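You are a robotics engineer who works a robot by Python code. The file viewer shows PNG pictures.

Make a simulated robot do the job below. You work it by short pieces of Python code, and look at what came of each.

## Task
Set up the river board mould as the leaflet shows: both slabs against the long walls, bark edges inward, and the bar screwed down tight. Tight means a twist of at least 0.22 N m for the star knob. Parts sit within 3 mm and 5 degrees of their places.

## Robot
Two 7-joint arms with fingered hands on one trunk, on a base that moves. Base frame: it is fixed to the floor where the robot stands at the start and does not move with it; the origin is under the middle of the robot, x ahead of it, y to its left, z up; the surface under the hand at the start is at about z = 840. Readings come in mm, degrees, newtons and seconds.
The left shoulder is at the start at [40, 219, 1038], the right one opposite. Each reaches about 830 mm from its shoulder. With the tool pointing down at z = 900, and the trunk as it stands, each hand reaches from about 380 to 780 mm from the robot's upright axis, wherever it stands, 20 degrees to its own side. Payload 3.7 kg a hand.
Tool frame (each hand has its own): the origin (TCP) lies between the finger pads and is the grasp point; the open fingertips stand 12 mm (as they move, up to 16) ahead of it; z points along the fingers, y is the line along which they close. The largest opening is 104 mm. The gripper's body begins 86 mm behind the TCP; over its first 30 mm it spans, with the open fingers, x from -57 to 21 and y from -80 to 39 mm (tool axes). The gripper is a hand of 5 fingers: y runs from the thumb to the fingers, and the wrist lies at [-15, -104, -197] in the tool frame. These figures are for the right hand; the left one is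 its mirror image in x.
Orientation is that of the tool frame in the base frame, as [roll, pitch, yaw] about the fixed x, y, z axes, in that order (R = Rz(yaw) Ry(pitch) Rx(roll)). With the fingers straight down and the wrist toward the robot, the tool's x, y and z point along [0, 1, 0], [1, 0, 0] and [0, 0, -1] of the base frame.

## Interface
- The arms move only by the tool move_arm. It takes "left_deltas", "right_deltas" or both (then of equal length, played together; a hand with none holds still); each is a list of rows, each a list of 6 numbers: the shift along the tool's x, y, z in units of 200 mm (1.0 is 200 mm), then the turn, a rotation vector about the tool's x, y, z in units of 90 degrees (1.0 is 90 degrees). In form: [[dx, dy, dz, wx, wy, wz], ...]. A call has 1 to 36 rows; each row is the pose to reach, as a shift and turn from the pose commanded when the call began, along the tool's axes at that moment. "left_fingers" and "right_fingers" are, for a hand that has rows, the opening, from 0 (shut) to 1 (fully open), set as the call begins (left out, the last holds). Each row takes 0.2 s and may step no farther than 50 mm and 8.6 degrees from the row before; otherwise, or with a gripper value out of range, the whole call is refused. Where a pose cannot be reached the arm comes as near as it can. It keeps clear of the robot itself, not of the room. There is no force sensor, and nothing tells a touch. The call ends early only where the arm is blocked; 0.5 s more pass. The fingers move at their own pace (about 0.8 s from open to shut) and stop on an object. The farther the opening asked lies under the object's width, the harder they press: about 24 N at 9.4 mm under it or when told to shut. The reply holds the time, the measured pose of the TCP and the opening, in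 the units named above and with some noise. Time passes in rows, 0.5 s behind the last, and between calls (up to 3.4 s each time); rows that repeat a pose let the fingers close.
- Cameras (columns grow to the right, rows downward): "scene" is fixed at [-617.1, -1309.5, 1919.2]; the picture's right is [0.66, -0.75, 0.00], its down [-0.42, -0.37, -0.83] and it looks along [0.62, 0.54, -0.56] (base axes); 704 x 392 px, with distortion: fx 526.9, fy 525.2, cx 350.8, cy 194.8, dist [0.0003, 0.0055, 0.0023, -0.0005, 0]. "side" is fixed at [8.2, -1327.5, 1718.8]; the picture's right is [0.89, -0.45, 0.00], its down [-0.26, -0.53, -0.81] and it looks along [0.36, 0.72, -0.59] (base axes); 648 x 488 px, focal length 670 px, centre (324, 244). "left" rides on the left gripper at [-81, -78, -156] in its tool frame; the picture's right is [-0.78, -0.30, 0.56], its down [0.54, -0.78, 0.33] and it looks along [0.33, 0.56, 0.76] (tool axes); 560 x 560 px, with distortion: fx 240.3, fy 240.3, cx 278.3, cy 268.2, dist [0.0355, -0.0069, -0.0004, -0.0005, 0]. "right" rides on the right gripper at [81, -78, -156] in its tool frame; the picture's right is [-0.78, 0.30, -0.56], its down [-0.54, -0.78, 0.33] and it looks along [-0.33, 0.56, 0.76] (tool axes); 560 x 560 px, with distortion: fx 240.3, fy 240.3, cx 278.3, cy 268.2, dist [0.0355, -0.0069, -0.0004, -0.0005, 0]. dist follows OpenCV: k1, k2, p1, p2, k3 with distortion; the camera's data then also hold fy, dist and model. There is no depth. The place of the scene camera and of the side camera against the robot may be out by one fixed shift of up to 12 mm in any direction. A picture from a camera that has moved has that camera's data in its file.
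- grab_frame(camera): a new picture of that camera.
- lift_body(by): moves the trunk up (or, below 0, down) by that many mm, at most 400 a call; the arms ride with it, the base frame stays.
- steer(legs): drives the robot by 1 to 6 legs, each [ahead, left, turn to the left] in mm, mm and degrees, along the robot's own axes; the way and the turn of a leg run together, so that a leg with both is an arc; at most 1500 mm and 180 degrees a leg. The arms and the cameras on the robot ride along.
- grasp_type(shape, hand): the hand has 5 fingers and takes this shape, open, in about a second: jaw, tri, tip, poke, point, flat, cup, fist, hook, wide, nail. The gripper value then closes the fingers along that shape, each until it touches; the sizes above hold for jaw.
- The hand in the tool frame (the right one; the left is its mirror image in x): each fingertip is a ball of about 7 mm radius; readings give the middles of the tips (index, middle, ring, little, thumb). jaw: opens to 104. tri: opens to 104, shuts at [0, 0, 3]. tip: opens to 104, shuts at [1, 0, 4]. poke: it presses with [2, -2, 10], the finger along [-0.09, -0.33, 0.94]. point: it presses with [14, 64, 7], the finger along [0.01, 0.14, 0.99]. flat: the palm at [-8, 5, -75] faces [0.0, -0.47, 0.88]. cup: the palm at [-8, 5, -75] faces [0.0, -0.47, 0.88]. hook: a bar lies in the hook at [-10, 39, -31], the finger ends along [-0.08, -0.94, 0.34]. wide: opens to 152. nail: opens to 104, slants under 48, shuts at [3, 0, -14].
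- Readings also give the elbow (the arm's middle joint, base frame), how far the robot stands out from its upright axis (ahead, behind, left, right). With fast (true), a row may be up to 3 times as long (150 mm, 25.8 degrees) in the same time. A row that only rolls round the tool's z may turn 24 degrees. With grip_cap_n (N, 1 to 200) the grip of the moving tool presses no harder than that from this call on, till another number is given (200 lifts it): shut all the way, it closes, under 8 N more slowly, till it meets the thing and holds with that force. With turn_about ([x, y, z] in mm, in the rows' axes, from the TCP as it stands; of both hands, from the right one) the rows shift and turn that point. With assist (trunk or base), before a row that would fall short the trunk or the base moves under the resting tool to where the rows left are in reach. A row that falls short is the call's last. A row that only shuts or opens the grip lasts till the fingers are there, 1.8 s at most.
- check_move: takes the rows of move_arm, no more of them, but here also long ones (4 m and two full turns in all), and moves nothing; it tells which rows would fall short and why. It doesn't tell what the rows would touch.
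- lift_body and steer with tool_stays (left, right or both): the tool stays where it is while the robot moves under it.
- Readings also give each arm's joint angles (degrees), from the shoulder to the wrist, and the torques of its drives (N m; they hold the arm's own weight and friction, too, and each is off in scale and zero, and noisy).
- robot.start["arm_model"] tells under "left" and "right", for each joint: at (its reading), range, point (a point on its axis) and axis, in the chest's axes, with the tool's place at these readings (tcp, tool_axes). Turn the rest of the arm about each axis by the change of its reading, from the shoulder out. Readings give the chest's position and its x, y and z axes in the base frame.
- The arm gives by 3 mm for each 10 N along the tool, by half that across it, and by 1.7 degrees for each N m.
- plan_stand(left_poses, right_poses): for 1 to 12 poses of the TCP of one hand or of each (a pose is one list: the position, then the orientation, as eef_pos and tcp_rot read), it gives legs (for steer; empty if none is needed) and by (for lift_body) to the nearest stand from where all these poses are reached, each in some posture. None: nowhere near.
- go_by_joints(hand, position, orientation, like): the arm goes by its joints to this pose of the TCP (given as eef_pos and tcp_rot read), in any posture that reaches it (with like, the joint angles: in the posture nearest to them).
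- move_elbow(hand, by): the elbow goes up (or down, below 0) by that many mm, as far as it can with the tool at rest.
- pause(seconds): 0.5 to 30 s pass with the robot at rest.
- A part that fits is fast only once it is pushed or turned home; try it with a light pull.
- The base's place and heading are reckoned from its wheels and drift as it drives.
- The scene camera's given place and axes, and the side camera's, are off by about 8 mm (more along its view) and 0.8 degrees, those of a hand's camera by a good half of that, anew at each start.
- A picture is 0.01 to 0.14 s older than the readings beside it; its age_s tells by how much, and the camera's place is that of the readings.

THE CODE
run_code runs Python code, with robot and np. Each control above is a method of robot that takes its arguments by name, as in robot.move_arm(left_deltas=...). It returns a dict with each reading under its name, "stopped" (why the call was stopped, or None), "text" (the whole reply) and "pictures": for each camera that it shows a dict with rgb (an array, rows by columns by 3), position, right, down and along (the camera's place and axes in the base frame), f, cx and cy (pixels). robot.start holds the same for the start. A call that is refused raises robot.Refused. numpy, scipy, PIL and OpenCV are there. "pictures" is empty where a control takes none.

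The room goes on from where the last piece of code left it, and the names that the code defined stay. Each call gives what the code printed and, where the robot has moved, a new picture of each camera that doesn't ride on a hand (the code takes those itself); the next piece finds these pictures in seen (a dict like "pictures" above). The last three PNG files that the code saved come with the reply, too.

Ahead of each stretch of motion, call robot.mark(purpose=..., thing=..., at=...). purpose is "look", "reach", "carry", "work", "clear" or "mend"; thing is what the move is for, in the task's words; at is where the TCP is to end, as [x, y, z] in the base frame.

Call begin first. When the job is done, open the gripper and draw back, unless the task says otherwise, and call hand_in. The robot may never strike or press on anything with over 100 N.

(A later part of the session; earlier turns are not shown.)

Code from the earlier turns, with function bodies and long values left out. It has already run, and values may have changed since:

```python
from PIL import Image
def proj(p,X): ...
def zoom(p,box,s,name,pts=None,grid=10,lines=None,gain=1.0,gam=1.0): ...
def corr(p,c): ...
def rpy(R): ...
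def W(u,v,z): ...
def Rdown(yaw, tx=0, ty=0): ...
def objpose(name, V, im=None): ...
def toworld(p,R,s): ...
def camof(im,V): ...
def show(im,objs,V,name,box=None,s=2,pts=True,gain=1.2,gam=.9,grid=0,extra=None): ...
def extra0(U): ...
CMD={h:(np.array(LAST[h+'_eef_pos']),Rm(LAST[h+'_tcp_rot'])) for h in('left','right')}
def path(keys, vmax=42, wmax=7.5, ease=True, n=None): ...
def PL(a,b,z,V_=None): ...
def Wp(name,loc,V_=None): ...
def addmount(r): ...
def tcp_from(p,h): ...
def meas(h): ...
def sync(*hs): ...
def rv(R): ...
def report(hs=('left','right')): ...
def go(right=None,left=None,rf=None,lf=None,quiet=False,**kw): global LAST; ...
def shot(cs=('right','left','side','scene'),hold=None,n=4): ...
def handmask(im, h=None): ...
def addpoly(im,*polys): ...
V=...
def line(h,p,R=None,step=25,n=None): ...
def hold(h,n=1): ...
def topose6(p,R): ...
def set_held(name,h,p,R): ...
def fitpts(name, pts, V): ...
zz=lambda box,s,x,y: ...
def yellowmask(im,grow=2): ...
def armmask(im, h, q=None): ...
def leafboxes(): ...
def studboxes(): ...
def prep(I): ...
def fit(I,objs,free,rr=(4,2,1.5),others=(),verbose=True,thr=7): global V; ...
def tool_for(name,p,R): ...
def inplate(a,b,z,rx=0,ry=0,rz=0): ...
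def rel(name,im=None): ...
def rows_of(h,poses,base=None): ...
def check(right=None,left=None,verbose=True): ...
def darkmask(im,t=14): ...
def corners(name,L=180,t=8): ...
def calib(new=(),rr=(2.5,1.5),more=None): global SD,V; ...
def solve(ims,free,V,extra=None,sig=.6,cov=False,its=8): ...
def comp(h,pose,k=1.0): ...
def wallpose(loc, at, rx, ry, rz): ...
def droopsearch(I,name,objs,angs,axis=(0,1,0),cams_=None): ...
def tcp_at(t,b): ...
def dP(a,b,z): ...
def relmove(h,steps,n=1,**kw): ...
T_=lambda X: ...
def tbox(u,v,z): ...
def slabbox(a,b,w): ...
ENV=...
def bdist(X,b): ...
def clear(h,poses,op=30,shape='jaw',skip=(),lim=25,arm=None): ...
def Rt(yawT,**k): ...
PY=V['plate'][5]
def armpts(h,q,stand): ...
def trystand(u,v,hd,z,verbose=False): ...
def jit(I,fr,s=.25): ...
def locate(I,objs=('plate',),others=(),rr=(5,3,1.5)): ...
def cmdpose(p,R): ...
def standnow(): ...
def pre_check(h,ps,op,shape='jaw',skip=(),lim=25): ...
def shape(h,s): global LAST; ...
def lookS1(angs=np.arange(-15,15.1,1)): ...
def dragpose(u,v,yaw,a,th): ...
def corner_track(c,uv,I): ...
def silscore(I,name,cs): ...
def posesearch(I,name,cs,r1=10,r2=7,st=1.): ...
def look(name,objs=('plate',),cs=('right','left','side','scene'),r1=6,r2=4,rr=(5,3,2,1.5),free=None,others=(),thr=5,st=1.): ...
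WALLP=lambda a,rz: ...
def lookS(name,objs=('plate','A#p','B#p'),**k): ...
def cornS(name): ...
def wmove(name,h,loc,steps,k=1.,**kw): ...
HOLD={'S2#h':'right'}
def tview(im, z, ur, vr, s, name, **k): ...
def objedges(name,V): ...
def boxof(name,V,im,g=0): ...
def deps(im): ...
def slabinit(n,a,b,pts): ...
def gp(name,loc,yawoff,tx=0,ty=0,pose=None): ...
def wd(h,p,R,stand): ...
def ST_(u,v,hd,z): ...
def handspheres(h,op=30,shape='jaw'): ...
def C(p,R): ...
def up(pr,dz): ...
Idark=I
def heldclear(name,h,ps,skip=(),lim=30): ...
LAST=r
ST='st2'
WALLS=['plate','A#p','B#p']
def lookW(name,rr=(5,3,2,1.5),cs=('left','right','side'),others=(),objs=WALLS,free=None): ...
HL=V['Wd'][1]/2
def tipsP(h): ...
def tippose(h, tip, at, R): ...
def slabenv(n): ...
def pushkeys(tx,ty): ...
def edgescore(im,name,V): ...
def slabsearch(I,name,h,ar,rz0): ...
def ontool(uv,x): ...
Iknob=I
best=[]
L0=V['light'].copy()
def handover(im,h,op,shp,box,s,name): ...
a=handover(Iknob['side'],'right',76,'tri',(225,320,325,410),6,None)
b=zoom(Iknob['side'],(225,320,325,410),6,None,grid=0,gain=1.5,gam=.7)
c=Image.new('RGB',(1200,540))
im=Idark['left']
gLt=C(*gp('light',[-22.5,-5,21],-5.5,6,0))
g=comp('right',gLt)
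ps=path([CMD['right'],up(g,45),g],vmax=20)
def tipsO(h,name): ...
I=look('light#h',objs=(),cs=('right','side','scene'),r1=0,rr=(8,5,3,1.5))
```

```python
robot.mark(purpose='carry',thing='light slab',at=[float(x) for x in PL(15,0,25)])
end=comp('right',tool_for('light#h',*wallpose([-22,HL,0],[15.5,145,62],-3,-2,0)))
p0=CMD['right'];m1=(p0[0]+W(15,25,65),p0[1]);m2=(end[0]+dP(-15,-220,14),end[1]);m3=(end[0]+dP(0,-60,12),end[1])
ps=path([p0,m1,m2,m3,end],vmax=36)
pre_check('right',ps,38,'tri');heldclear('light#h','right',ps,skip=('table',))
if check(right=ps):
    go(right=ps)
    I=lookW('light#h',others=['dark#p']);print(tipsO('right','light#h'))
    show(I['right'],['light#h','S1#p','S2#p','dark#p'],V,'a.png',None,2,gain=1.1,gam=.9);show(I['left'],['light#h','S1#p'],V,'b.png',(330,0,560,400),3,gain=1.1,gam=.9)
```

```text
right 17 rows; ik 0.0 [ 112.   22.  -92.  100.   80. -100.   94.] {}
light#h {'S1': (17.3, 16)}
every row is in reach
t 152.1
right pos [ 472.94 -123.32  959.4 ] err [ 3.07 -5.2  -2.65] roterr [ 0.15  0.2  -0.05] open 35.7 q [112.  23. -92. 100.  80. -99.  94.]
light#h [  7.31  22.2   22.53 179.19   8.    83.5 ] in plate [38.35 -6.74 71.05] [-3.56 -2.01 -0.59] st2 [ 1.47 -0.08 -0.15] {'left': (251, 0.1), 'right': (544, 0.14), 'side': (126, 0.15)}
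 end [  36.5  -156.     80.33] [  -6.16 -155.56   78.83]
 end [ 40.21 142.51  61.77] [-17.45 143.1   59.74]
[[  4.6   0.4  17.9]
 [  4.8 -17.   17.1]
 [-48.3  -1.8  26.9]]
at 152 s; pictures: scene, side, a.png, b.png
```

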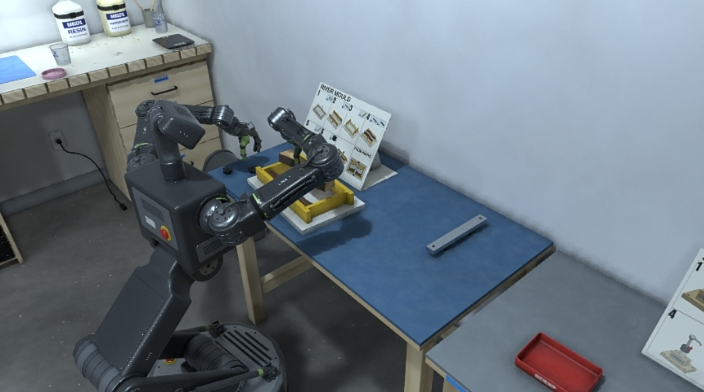

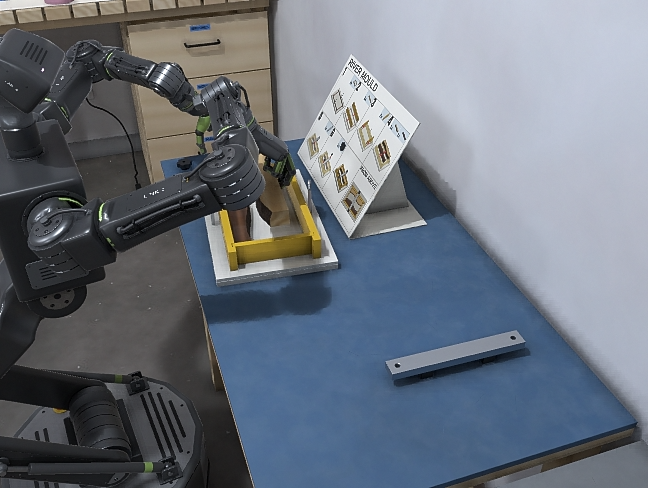

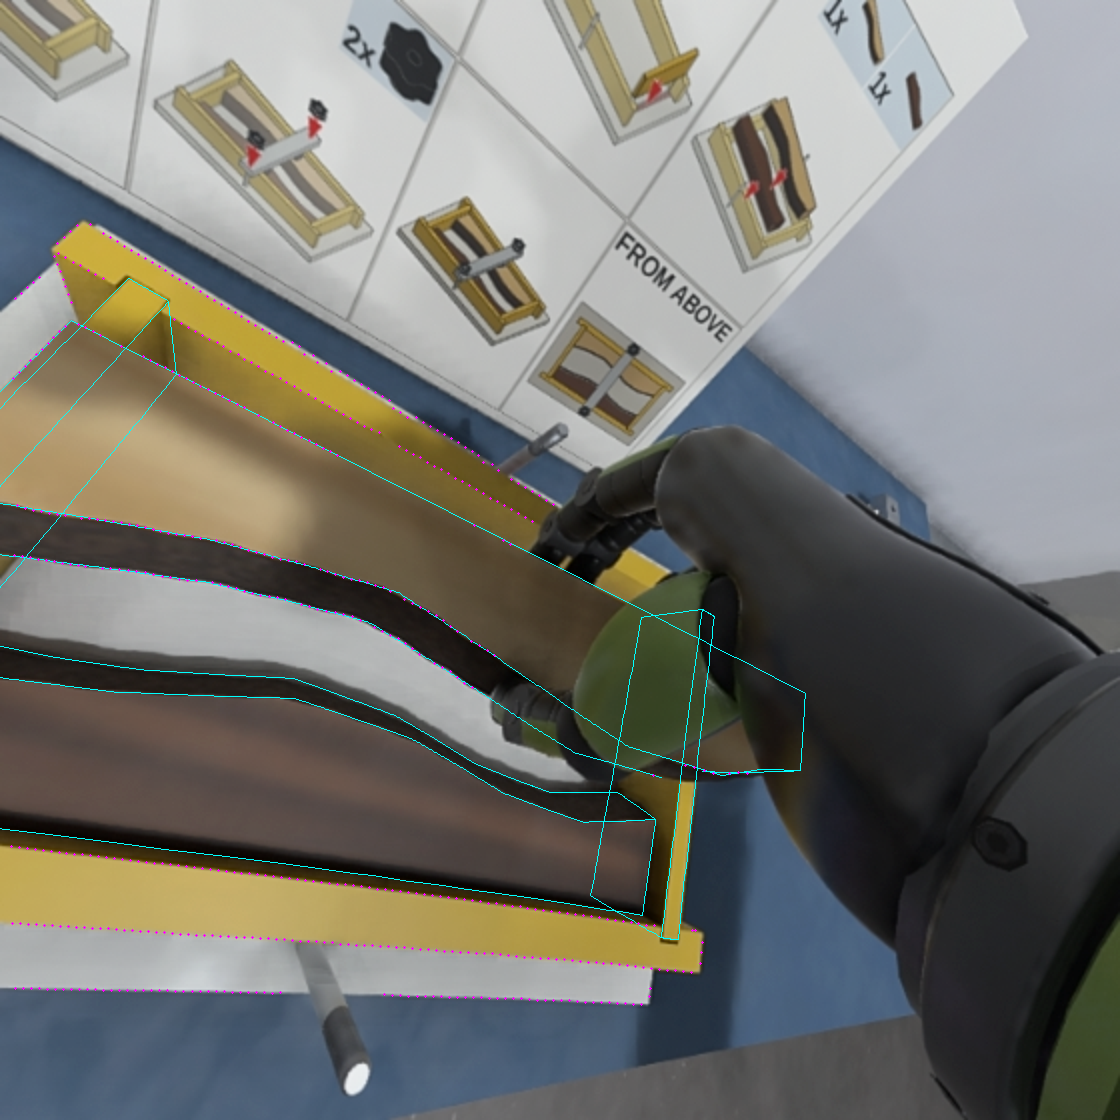

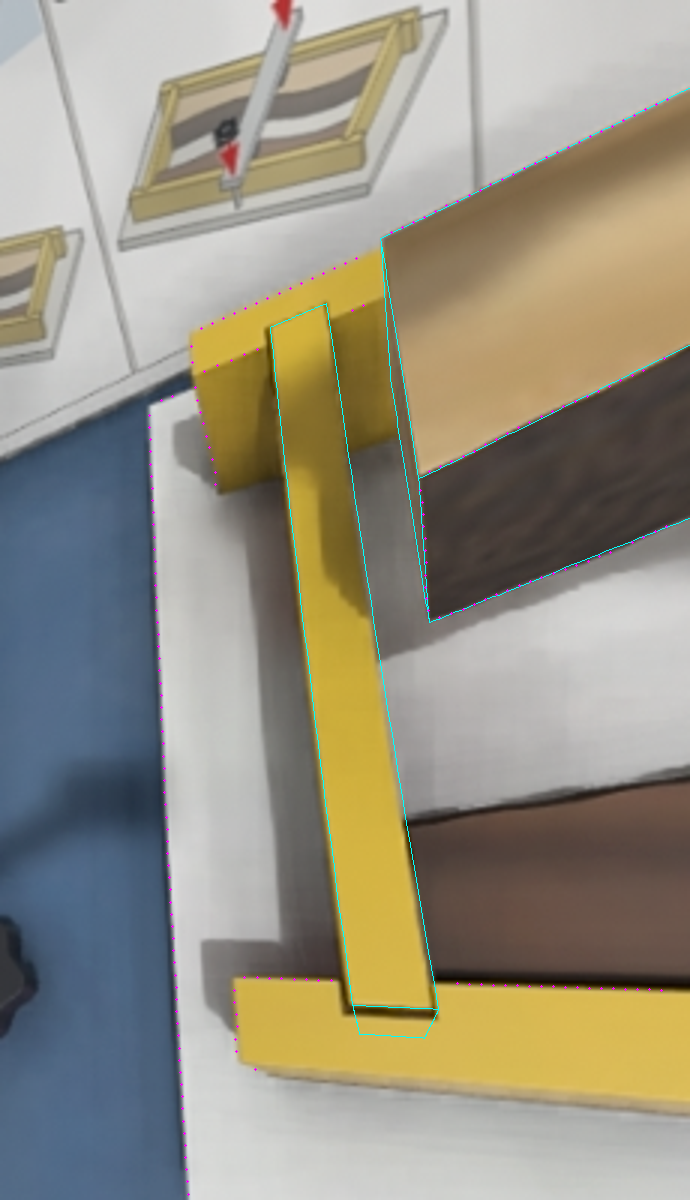

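```python
r=wmove('light#h','right',[-22,HL,0],[([15,145.5,44],(-3.5,-2,0),2),([15,147,38.5],(-3.3,-2,0),1),([15,150.2,38],(-2.7,-2,0),2)])
I=lookW('light#h',others=['dark#p']);print(tipsO('right','light#h'))
show(I['right'],['light#h','S1#p','S2#p','dark#p'],V,'a.png',None,2,gain=1.1,gam=.9);show(I['left'],['light#h','S1#p'],V,'b.png',(330,0,560,400),3,gain=1.1,gam=.9)
```

```text
t 153.4
right pos [ 472.35 -114.85  933.67] err [ 2.46 -3.89 -3.08] roterr [-0.11  0.46 -0.17] open 35.7 q [110.  22. -94. 102.  78. -96.  96.]
light#h [  7.39  22.25  23.17 179.59   8.05  83.35] in plate [35.84  1.74 44.64] [-2.59 -1.85  0.07] st2 [ 1.46 -0.5  -0.12] {'left': (306, 0.12), 'right': (578, 0.12), 'side': (118, 0.11)}
 end [  35.81 -147.67   51.38] [  -6.86 -147.72   50.  ]
 end [ 35.87 151.14  37.89] [-21.8  151.07  36.03]
[[  4.7   0.4  18.5]
 [  4.8 -17.   17.9]
 [-48.3  -1.5  27.6]]
at 153 s; pictures: scene, side, a.png, b.png
```

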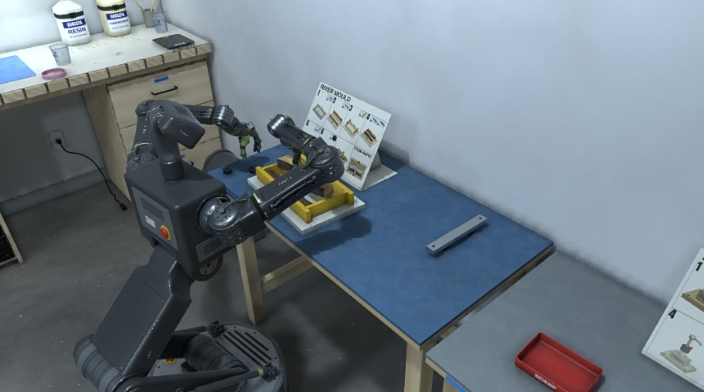

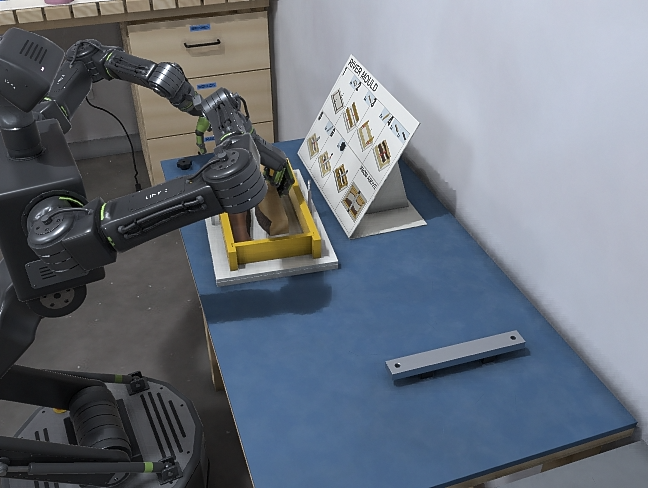

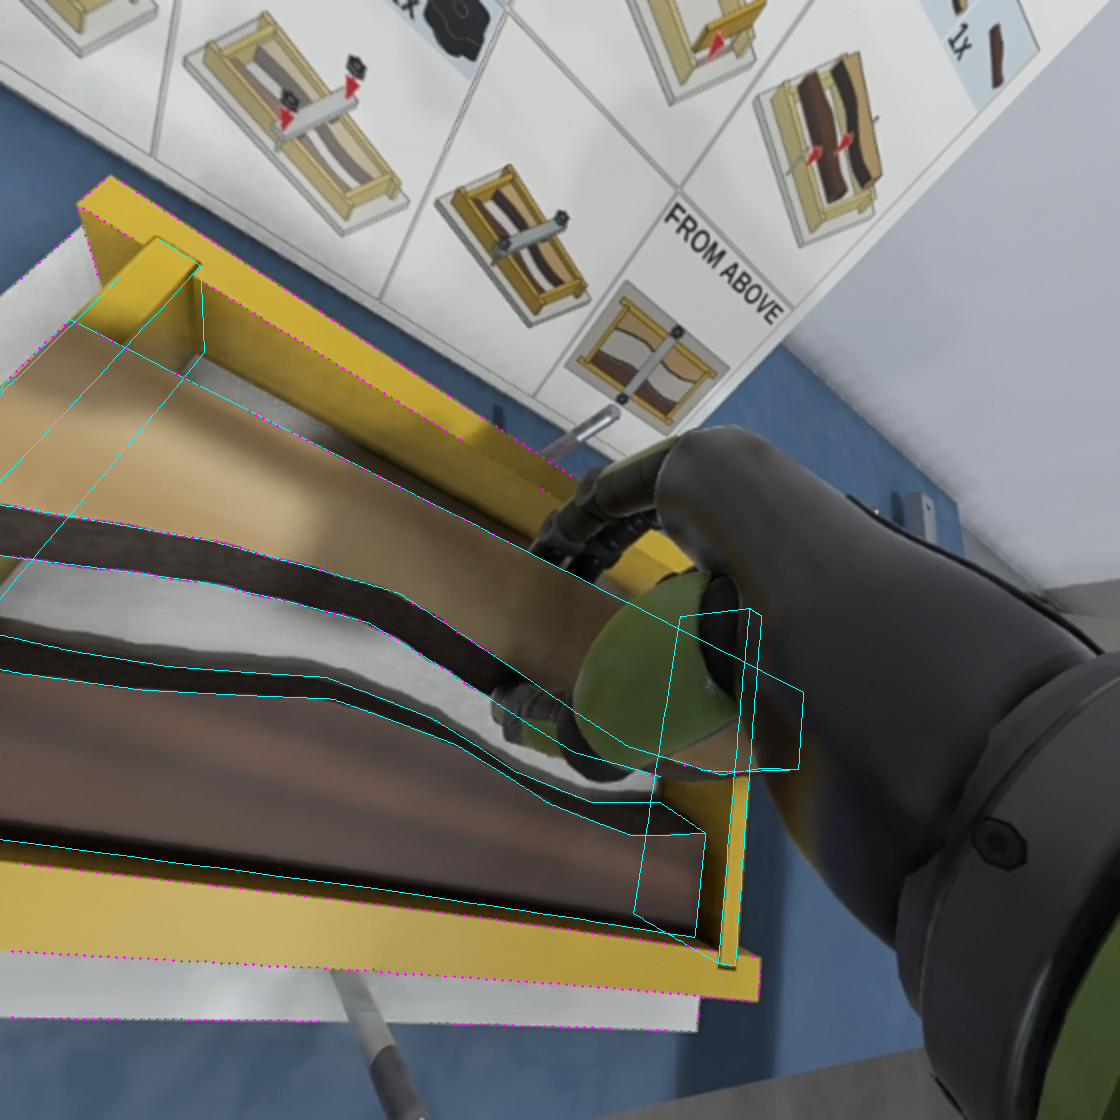

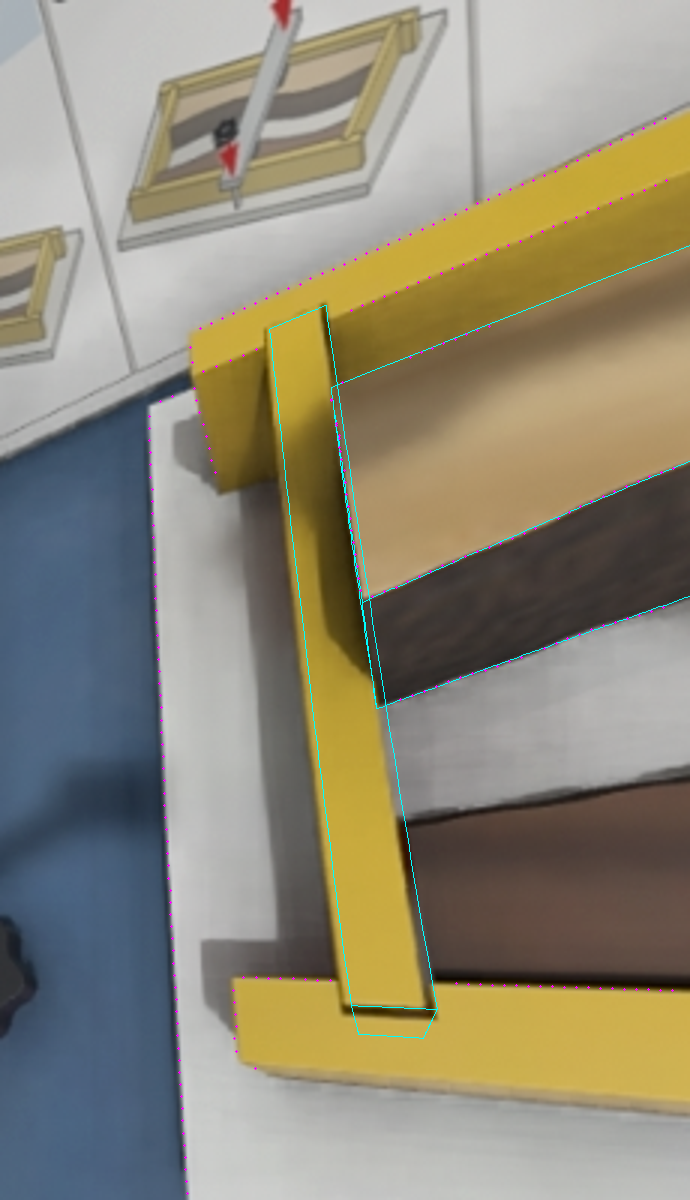

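```python
r=wmove('light#h','right',[-22,0,0],[([14.5,1.0,39],(-1.0,-2,0),2),([14.5,.5,30],(0,-2,0),1),([14.5,.3,12],(0,-2,0),2)])
I=lookW('light#h',others=['dark#p']);print(tipsO('right','light#h'),tipsP('right'))
show(I['right'],['light#h','S1#p','S2#p','dark#p'],V,'a.png',None,2,gain=1.1,gam=.9)
pre_check('right',[meas('right'),up(meas('right'),-12)],48,'tri',lim=12)
```

```text
t 154.7
right pos [ 472.31 -118.42  902.37] err [ 2.43 -4.79 -2.26] roterr [-0.08 -0.03 -0.22] open 35.3 q [106.  25. -96. 106.  74. -93. 100.]
light#h [  7.76  22.26  23.17 178.68   8.76  84.05] in plate [36.93  0.19 13.75] [-0.84 -3.17 -0.78] st2 [ 1.58  0.07 -0.15] {'left': (285, 0.13), 'right': (617, 0.14), 'side': (108, 0.12)}
 end [  34.76 -149.33   15.94] [  -7.86 -148.75   13.58]
 end [ 39.09 149.71  11.57] [-18.52 150.5    8.37]
[[  4.8  -0.2  18.5]
 [  4.6 -16.4  19.1]
 [-49.   -1.9  28.1]] [[ 40.7   0.2  32.4]
 [ 40.2 -15.9  33.3]
 [ 15.4 -30.2 103.5]
 [ 14.4 -42.2 109.8]
 [-13.5  -0.6  39.1]]
right 2 rows; ik 0.0 [105.  25. -97. 106.  72. -92. 100.] {'dark': (5.9, 'thumb', 1), 'B': (6.0, 'middle', 1)}
at 155 s; pictures: scene, side, a.png
```

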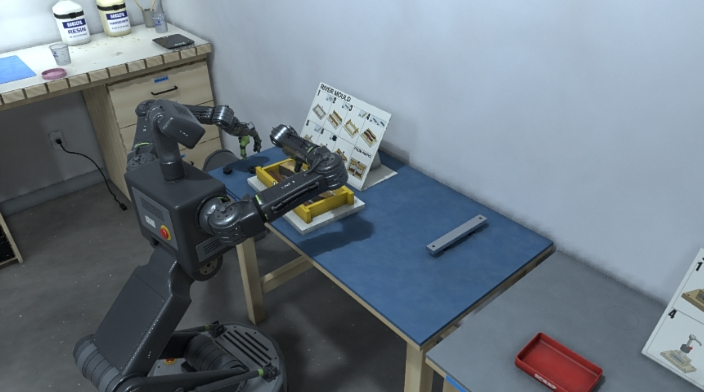

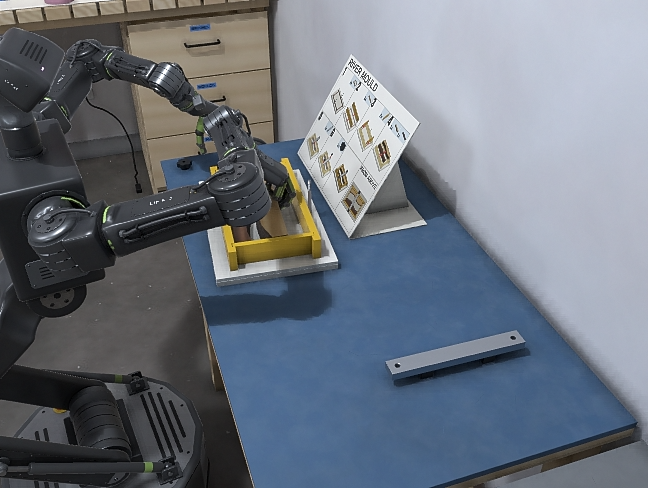

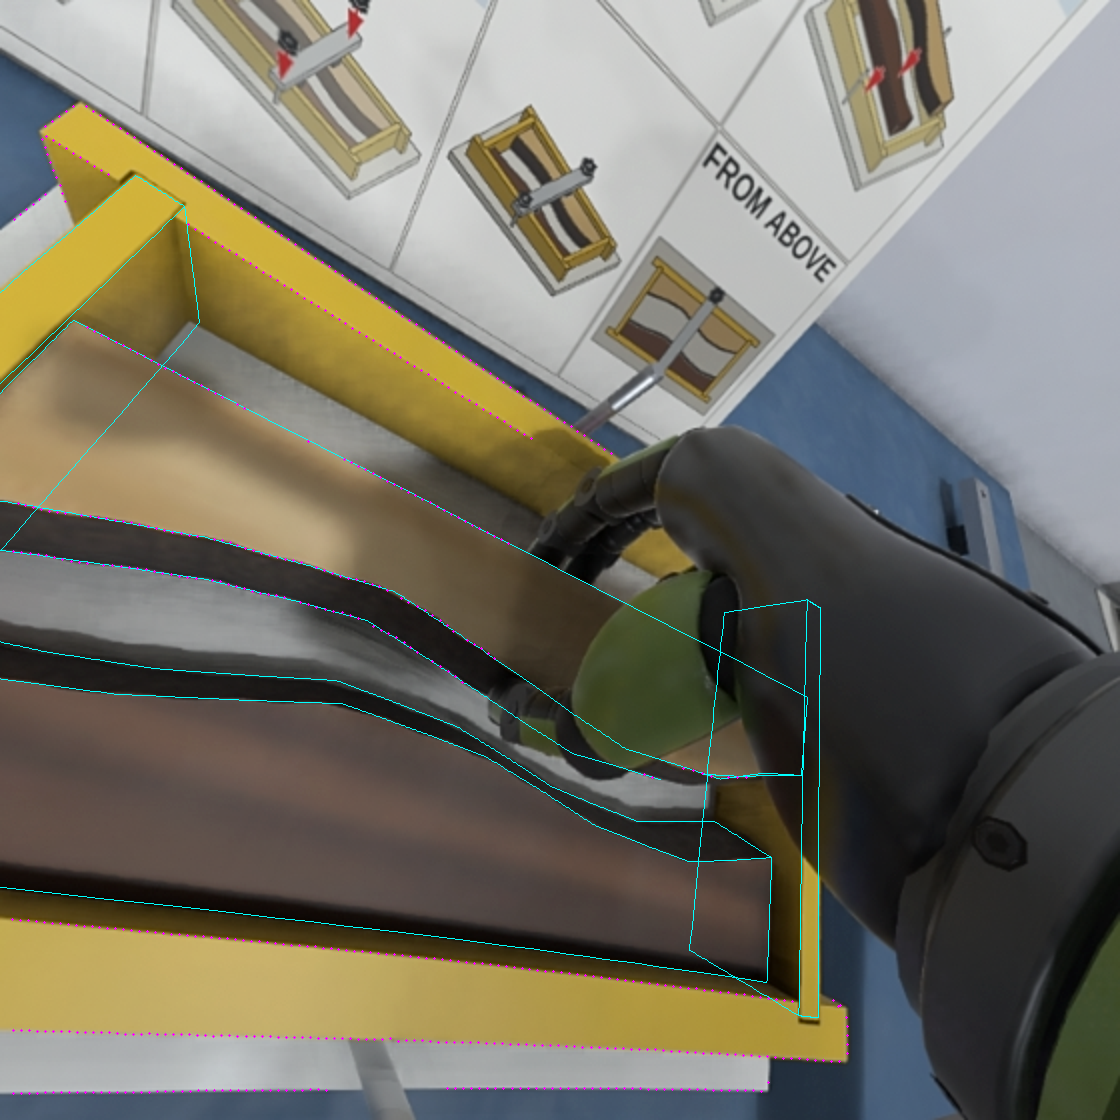

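```python
relmove('right',[(0,0,-7.5,1),(0,0,-13.5,1)],quiet=True)
go(right=hold('right',2),rf=49)
HOLD.clear();V['light#p']=np.array([37,0,0,0,0,0.])
def locM(I,others=('S1#p','S2#p','dark#p','light#p')):
    fr={ST:(None,[1,1,.1]),'A#p':WALLP(-88.1,180),'B#p':WALLP(88.1,0)}
    fit(I,WALLS,jit(I,fr),rr=(4,2,1.5),others=list(others),thr=5,verbose=False);print(V[ST],V['A#p'],V['B#p'])
I=prep(shot(('left','right','side')));locM(I)
slabsearch(I,'light#p','right',(30,45),0);slabenv('light')
print(tipsP('right'),LAST['right_fingertips'])
show(I['right'],['light#p','dark#p'],V,'a.png',None,2,gain=1.1,gam=.9)
```

```text
t 157.0
right pos [ 471.96 -118.52  888.3 ] err [ 2.08 -4.89 -2.83] roterr [-0.08  0.1  -0.21] open 49.3 q [105.  25. -96. 106.  72. -92. 100.]
[ 1.99  0.1  -0.15] [-87.5    0.45  -7.79  -0.03   1.67 179.99] [88.56 -0.01 -8.61 -0.02 -0.5   0.02]
[(np.float64(657.0216856137749), np.float64(37.0), np.float64(-0.5999999999999996)), (np.float64(639.5780189111894), np.float64(36.0), np.float64(-1.1999999999999997)), (np.float64(595.7356856476847), np.float64(37.0), np.float64(-1.1999999999999997))]
light#p [37.03  0.31 -0.3  -0.04  0.01 -0.87] sd [0.08 0.27 0.17 0.05 0.05 0.04]
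{'right': (162, 0.19)}
ends [  34.75 -149.21   -0.2 ] [ 39.31 149.83  -0.39]
[[ 47.1   0.1  17.4]
 [ 46.8 -16.9  18.4]
 [ 13.7 -30.   82.1]
 [  9.7 -40.4  90.2]
 [-16.2  -0.8  24.6]] [[8.9, 30.5, 4.5], [-8.0, 32.1, 3.4], [-25.0, -5.4, -56.8], [-35.8, -9.0, -64.6], [0.7, -32.6, 3.6]]
at 157 s; pictures: scene, side, a.png
```

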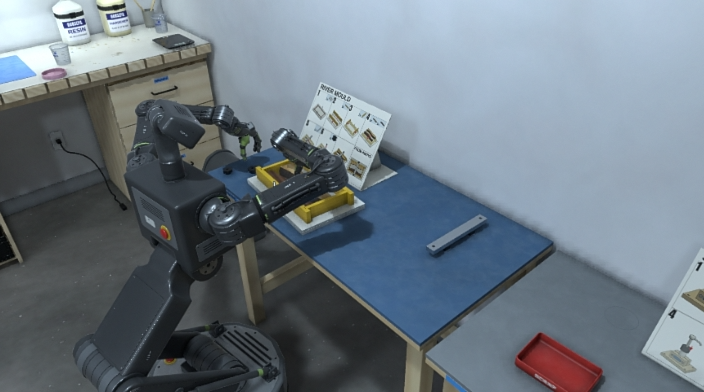

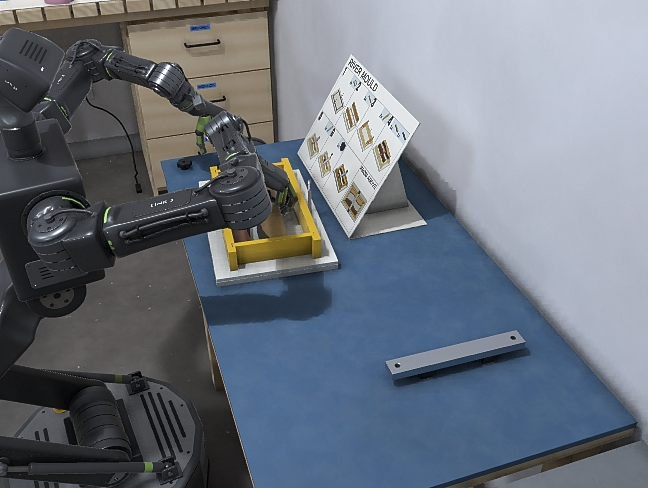

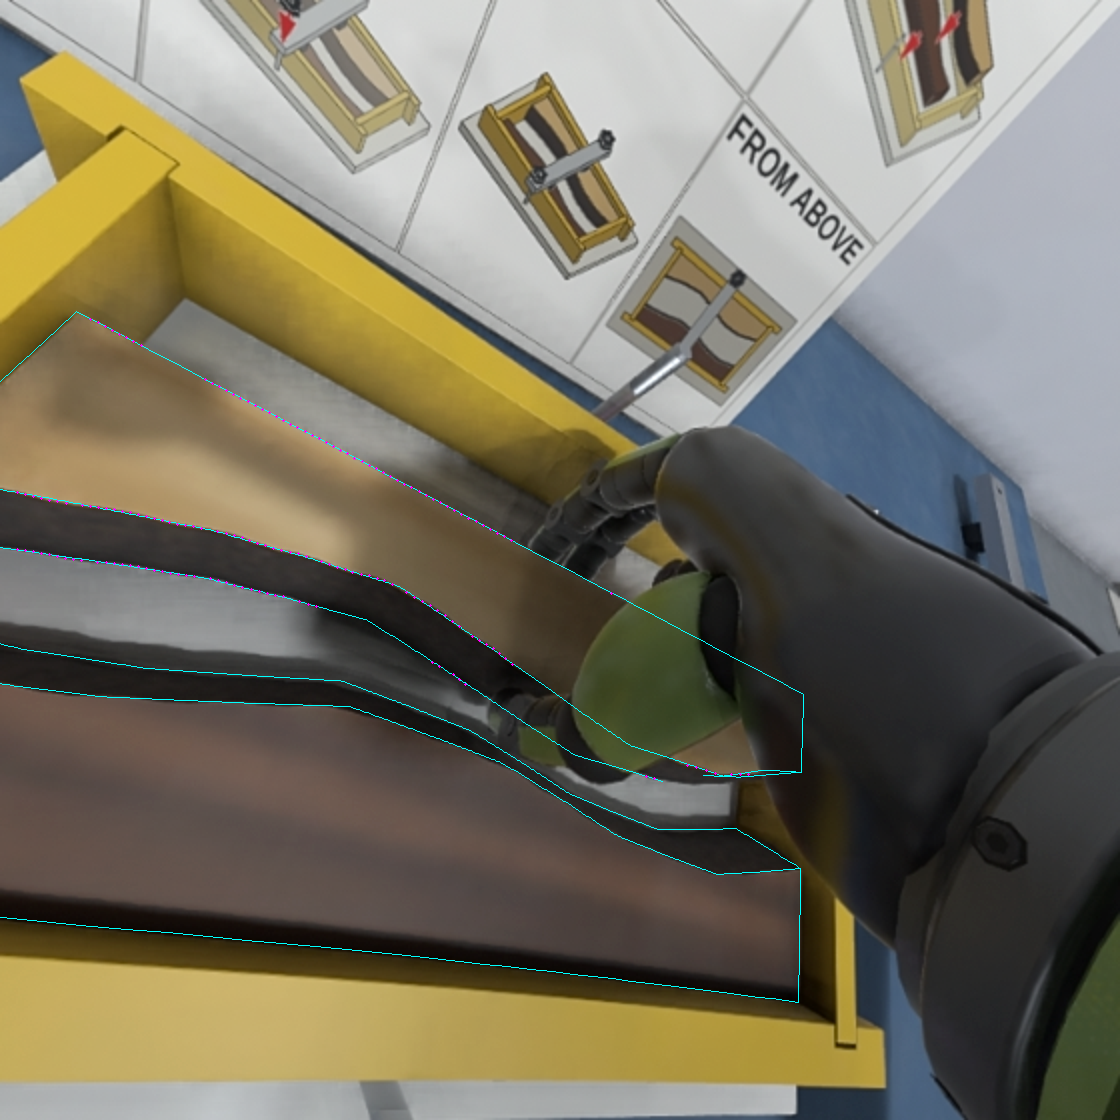

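```python
th=np.array([0.3,-32.6,3.3]);R1=Rdown(PY-6,-32,0)
robot.mark(purpose='work',thing='light slab',at=[float(x) for x in PL(58,-6,44)])
Rh=Rdown(PY-6,-12,0)
k=[CMD['right'],comp('right',tippose('right',th,(-16.5,-3,25),Rh)),comp('right',tippose('right',th,(-14.5,-6,25),R1)),comp('right',tippose('right',th,(18,-6,25),R1))]
ps=path(k[:2],ease=False)+path(k[1:3],ease=False)+path(k[2:],vmax=11,ease=False)
off=CMD['right'][0]-meas('right')[0]
pre_check('right',[(p-off,R) for p,R in ps],49,'tri',lim=12,skip=('light',));print(clear('right',[(p-off,R) for p,R in ps[:6]],49,'tri',lim=12))
if check(right=ps):
    go(right=ps);print(tipsP('right'))
    V['light#p'][0]=70;I=prep(shot(('left','right','side')));locM(I)
    slabsearch(I,'light#p','right',(60,80),0)
    show(I['right'],['light#p','dark#p'],V,'a.png',None,2,gain=1.1,gam=.9);show(I['left'],['light#p','S1#p'],V,'b.png',(330,0,560,400),3,gain=1.1,gam=.9)
```

```text
right 9 rows; ik 0.0 [ 109.   18. -113.  120.   38. -103.  122.] {'B': (6.2, 'index', 8), 'dark': (-1.7, 'thumb', 5)}
{'B': (11.3, 'middle', 0), 'dark': (-1.7, 'thumb', 5), 'light': (-2.3, 'thumb', 5)}
every row is in reach
t 159.3
right pos [ 498.34 -127.97  909.87] err [ 2.59 -4.62 -1.4 ] roterr [-0.28  0.34  0.06] open 49.8 q [ 115.   15. -118.  120.   43.  -99.  126.]
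[[ 73.2  -2.5  58.7]
 [ 72.3 -19.4  60.6]
 [  6.3 -29.9  90.3]
 [  1.5 -40.   95.1]
 [ 18.6  -5.4  26.3]]
[ 1.58 -0.07 -0.16] [-88.17   0.41  -7.98   0.     0.68 180.01] [87.91 -0.06 -8.09 -0.02 -0.31  0.03]
[(np.float64(985.714972285378), np.float64(69.0), np.float64(1.2000000000000006)), (np.float64(979.8780376222319), np.float64(69.0), np.float64(1.8000000000000012)), (np.float64(945.4779055110782), np.float64(70.0), np.float64(1.8000000000000012))]
light#p [68.57  0.65  0.64  0.03  0.05  1.61] sd [0.15 0.28 0.14 0.05 0.05 0.06]
{'right': (204, 0.17)}
ends [  72.78 -148.83    0.57] [ 64.37 150.12   0.71]
at 159 s; pictures: scene, side, a.png, b.png
```

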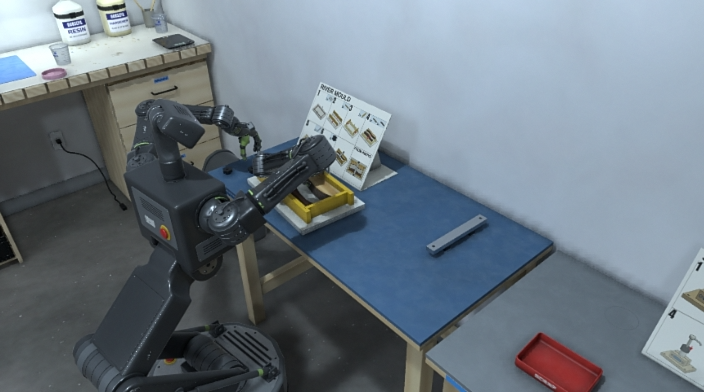

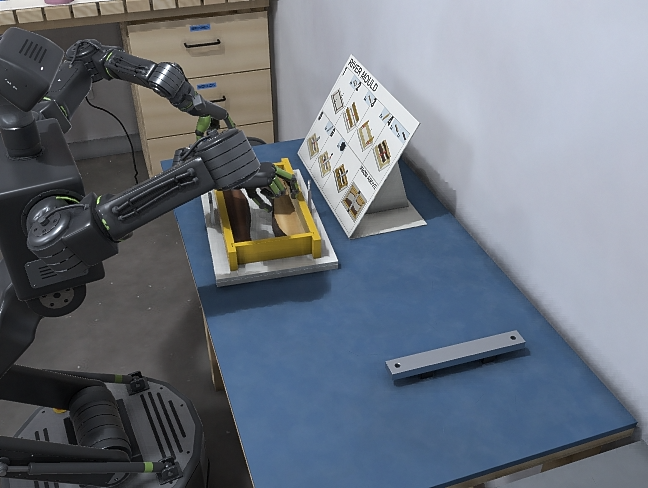

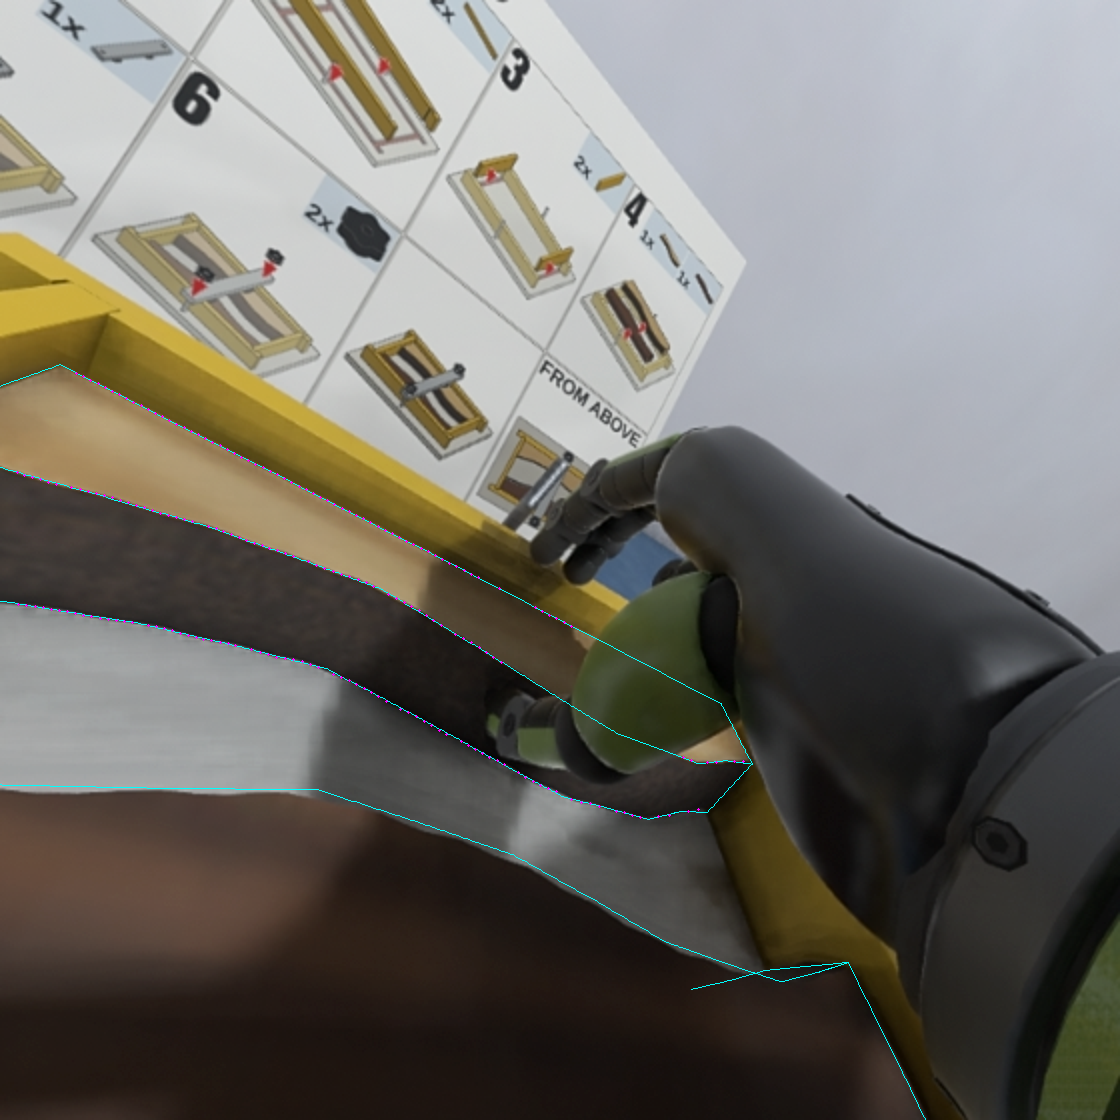

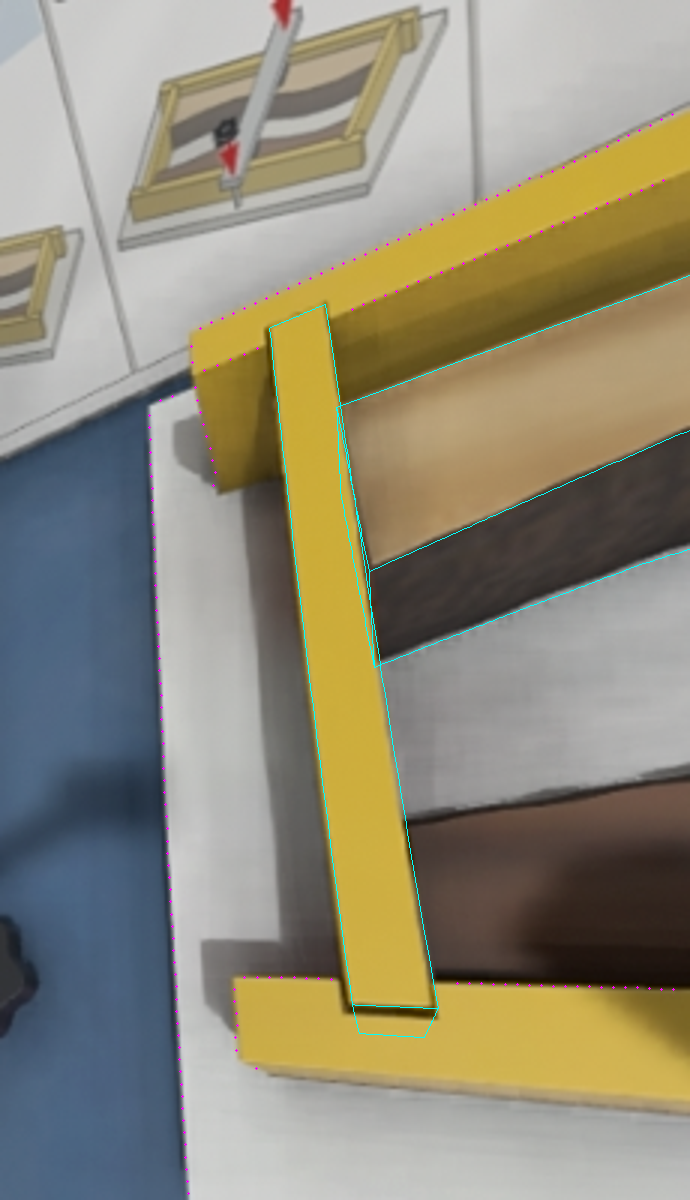

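```python
relmove('right',[(8,2,0,1),(12,2.5,0,1),(14.5,2.5,0,1)]);print(tipsP('right'))
V['light#p']=np.array([80,0,0,0,0,0.]);I=prep(shot(('left','right','side')));locM(I)
slabsearch(I,'light#p','right',(74,85),0);slabenv('light')
show(I['right'],['light#p','dark#p'],V,'a.png',None,2,gain=1.1,gam=.9);show(I['left'],['light#p','S1#p'],V,'b.png',(330,0,560,400),3,gain=1.1,gam=.9)
```

```text
t 160.4
right pos [ 512.44 -125.41  909.72] err [ 2.01 -1.26 -1.54] roterr [-0.21  0.38  0.24] open 50.4 q [ 116.   15. -119.  118.   43.  -97.  125.]
[[ 86.    2.9  58.6]
 [ 85.2 -14.   60.4]
 [ 19.2 -24.7  90.2]
 [ 14.4 -34.9  95. ]
 [ 30.2  -0.9  25. ]]
[ 1.69  0.01 -0.16] [-88.22   0.44  -7.98   0.     0.7  180.01] [88.05  0.02 -8.34 -0.03 -0.2   0.03]
[(np.float64(911.2372936821928), np.float64(80.0), np.float64(4.440892098500626e-16)), (np.float64(904.9191979733127), np.float64(80.0), np.float64(0.6000000000000005)), (np.float64(839.8181501239317), np.float64(81.0), np.float64(4.440892098500626e-16))]
light#p [79.7   2.6   0.22  0.03  0.05  0.13] sd [0.16 0.29 0.16 0.05 0.05 0.06]
{'right': (140, 0.27)}
ends [  80.04 -146.94    0.15] [ 79.37 152.13   0.28]
at 160 s; pictures: scene, side, a.png, b.png
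```

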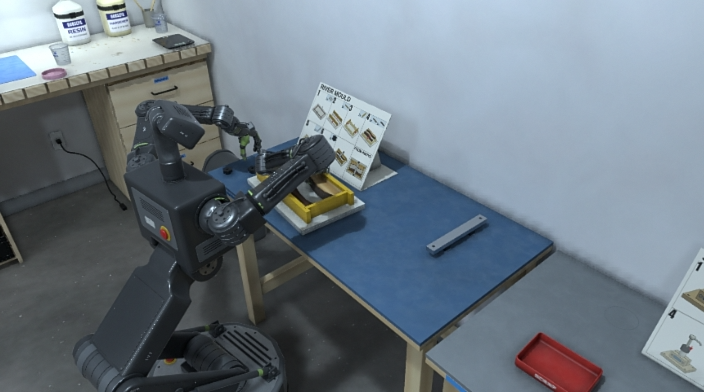

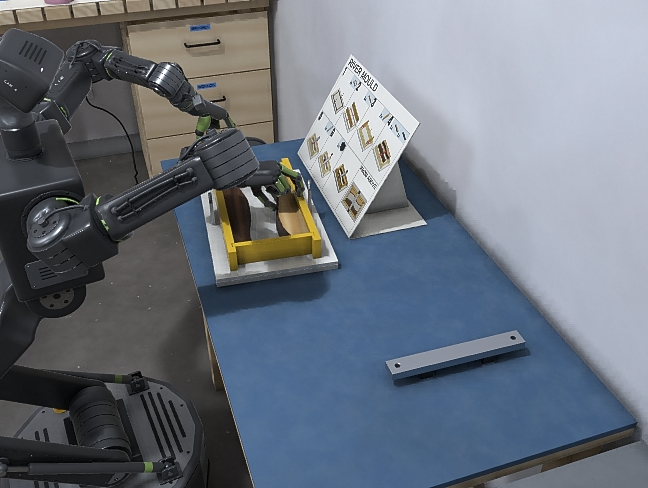

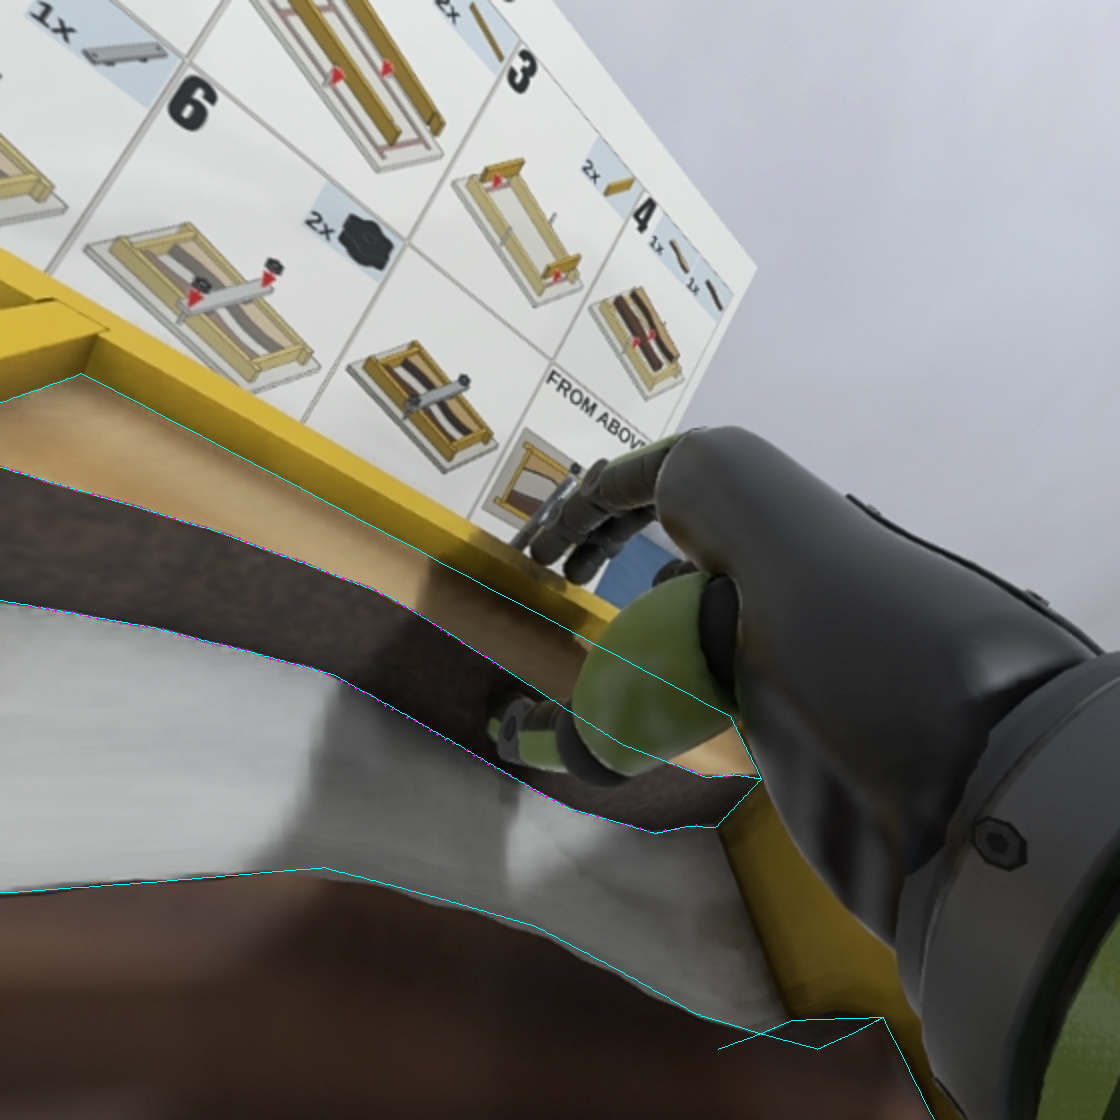

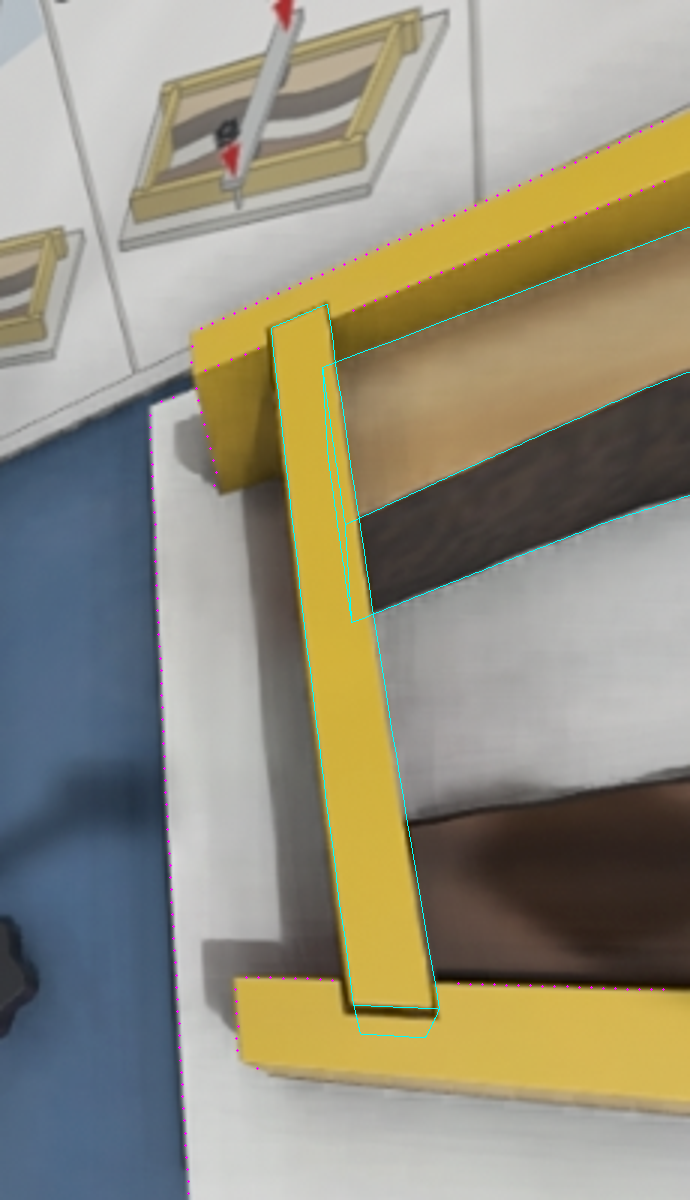

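```python
IK=prep(shot(('left','side','scene'),n=10));im=IK['left'];q=camof(im,V)
zoom(im,(235,290,355,445),7,'a.png',gain=2.2,gam=.7,grid=10)
zoom(IK['side'],(165,135,275,180),9,'b.png',gain=2,gam=.7,grid=10)
zoom(IK['scene'],(215,155,275,185),14,'c.png',gain=2,gam=.7,grid=10)
```

```text
at 160 s; pictures: a.png, b.png, c.png
```

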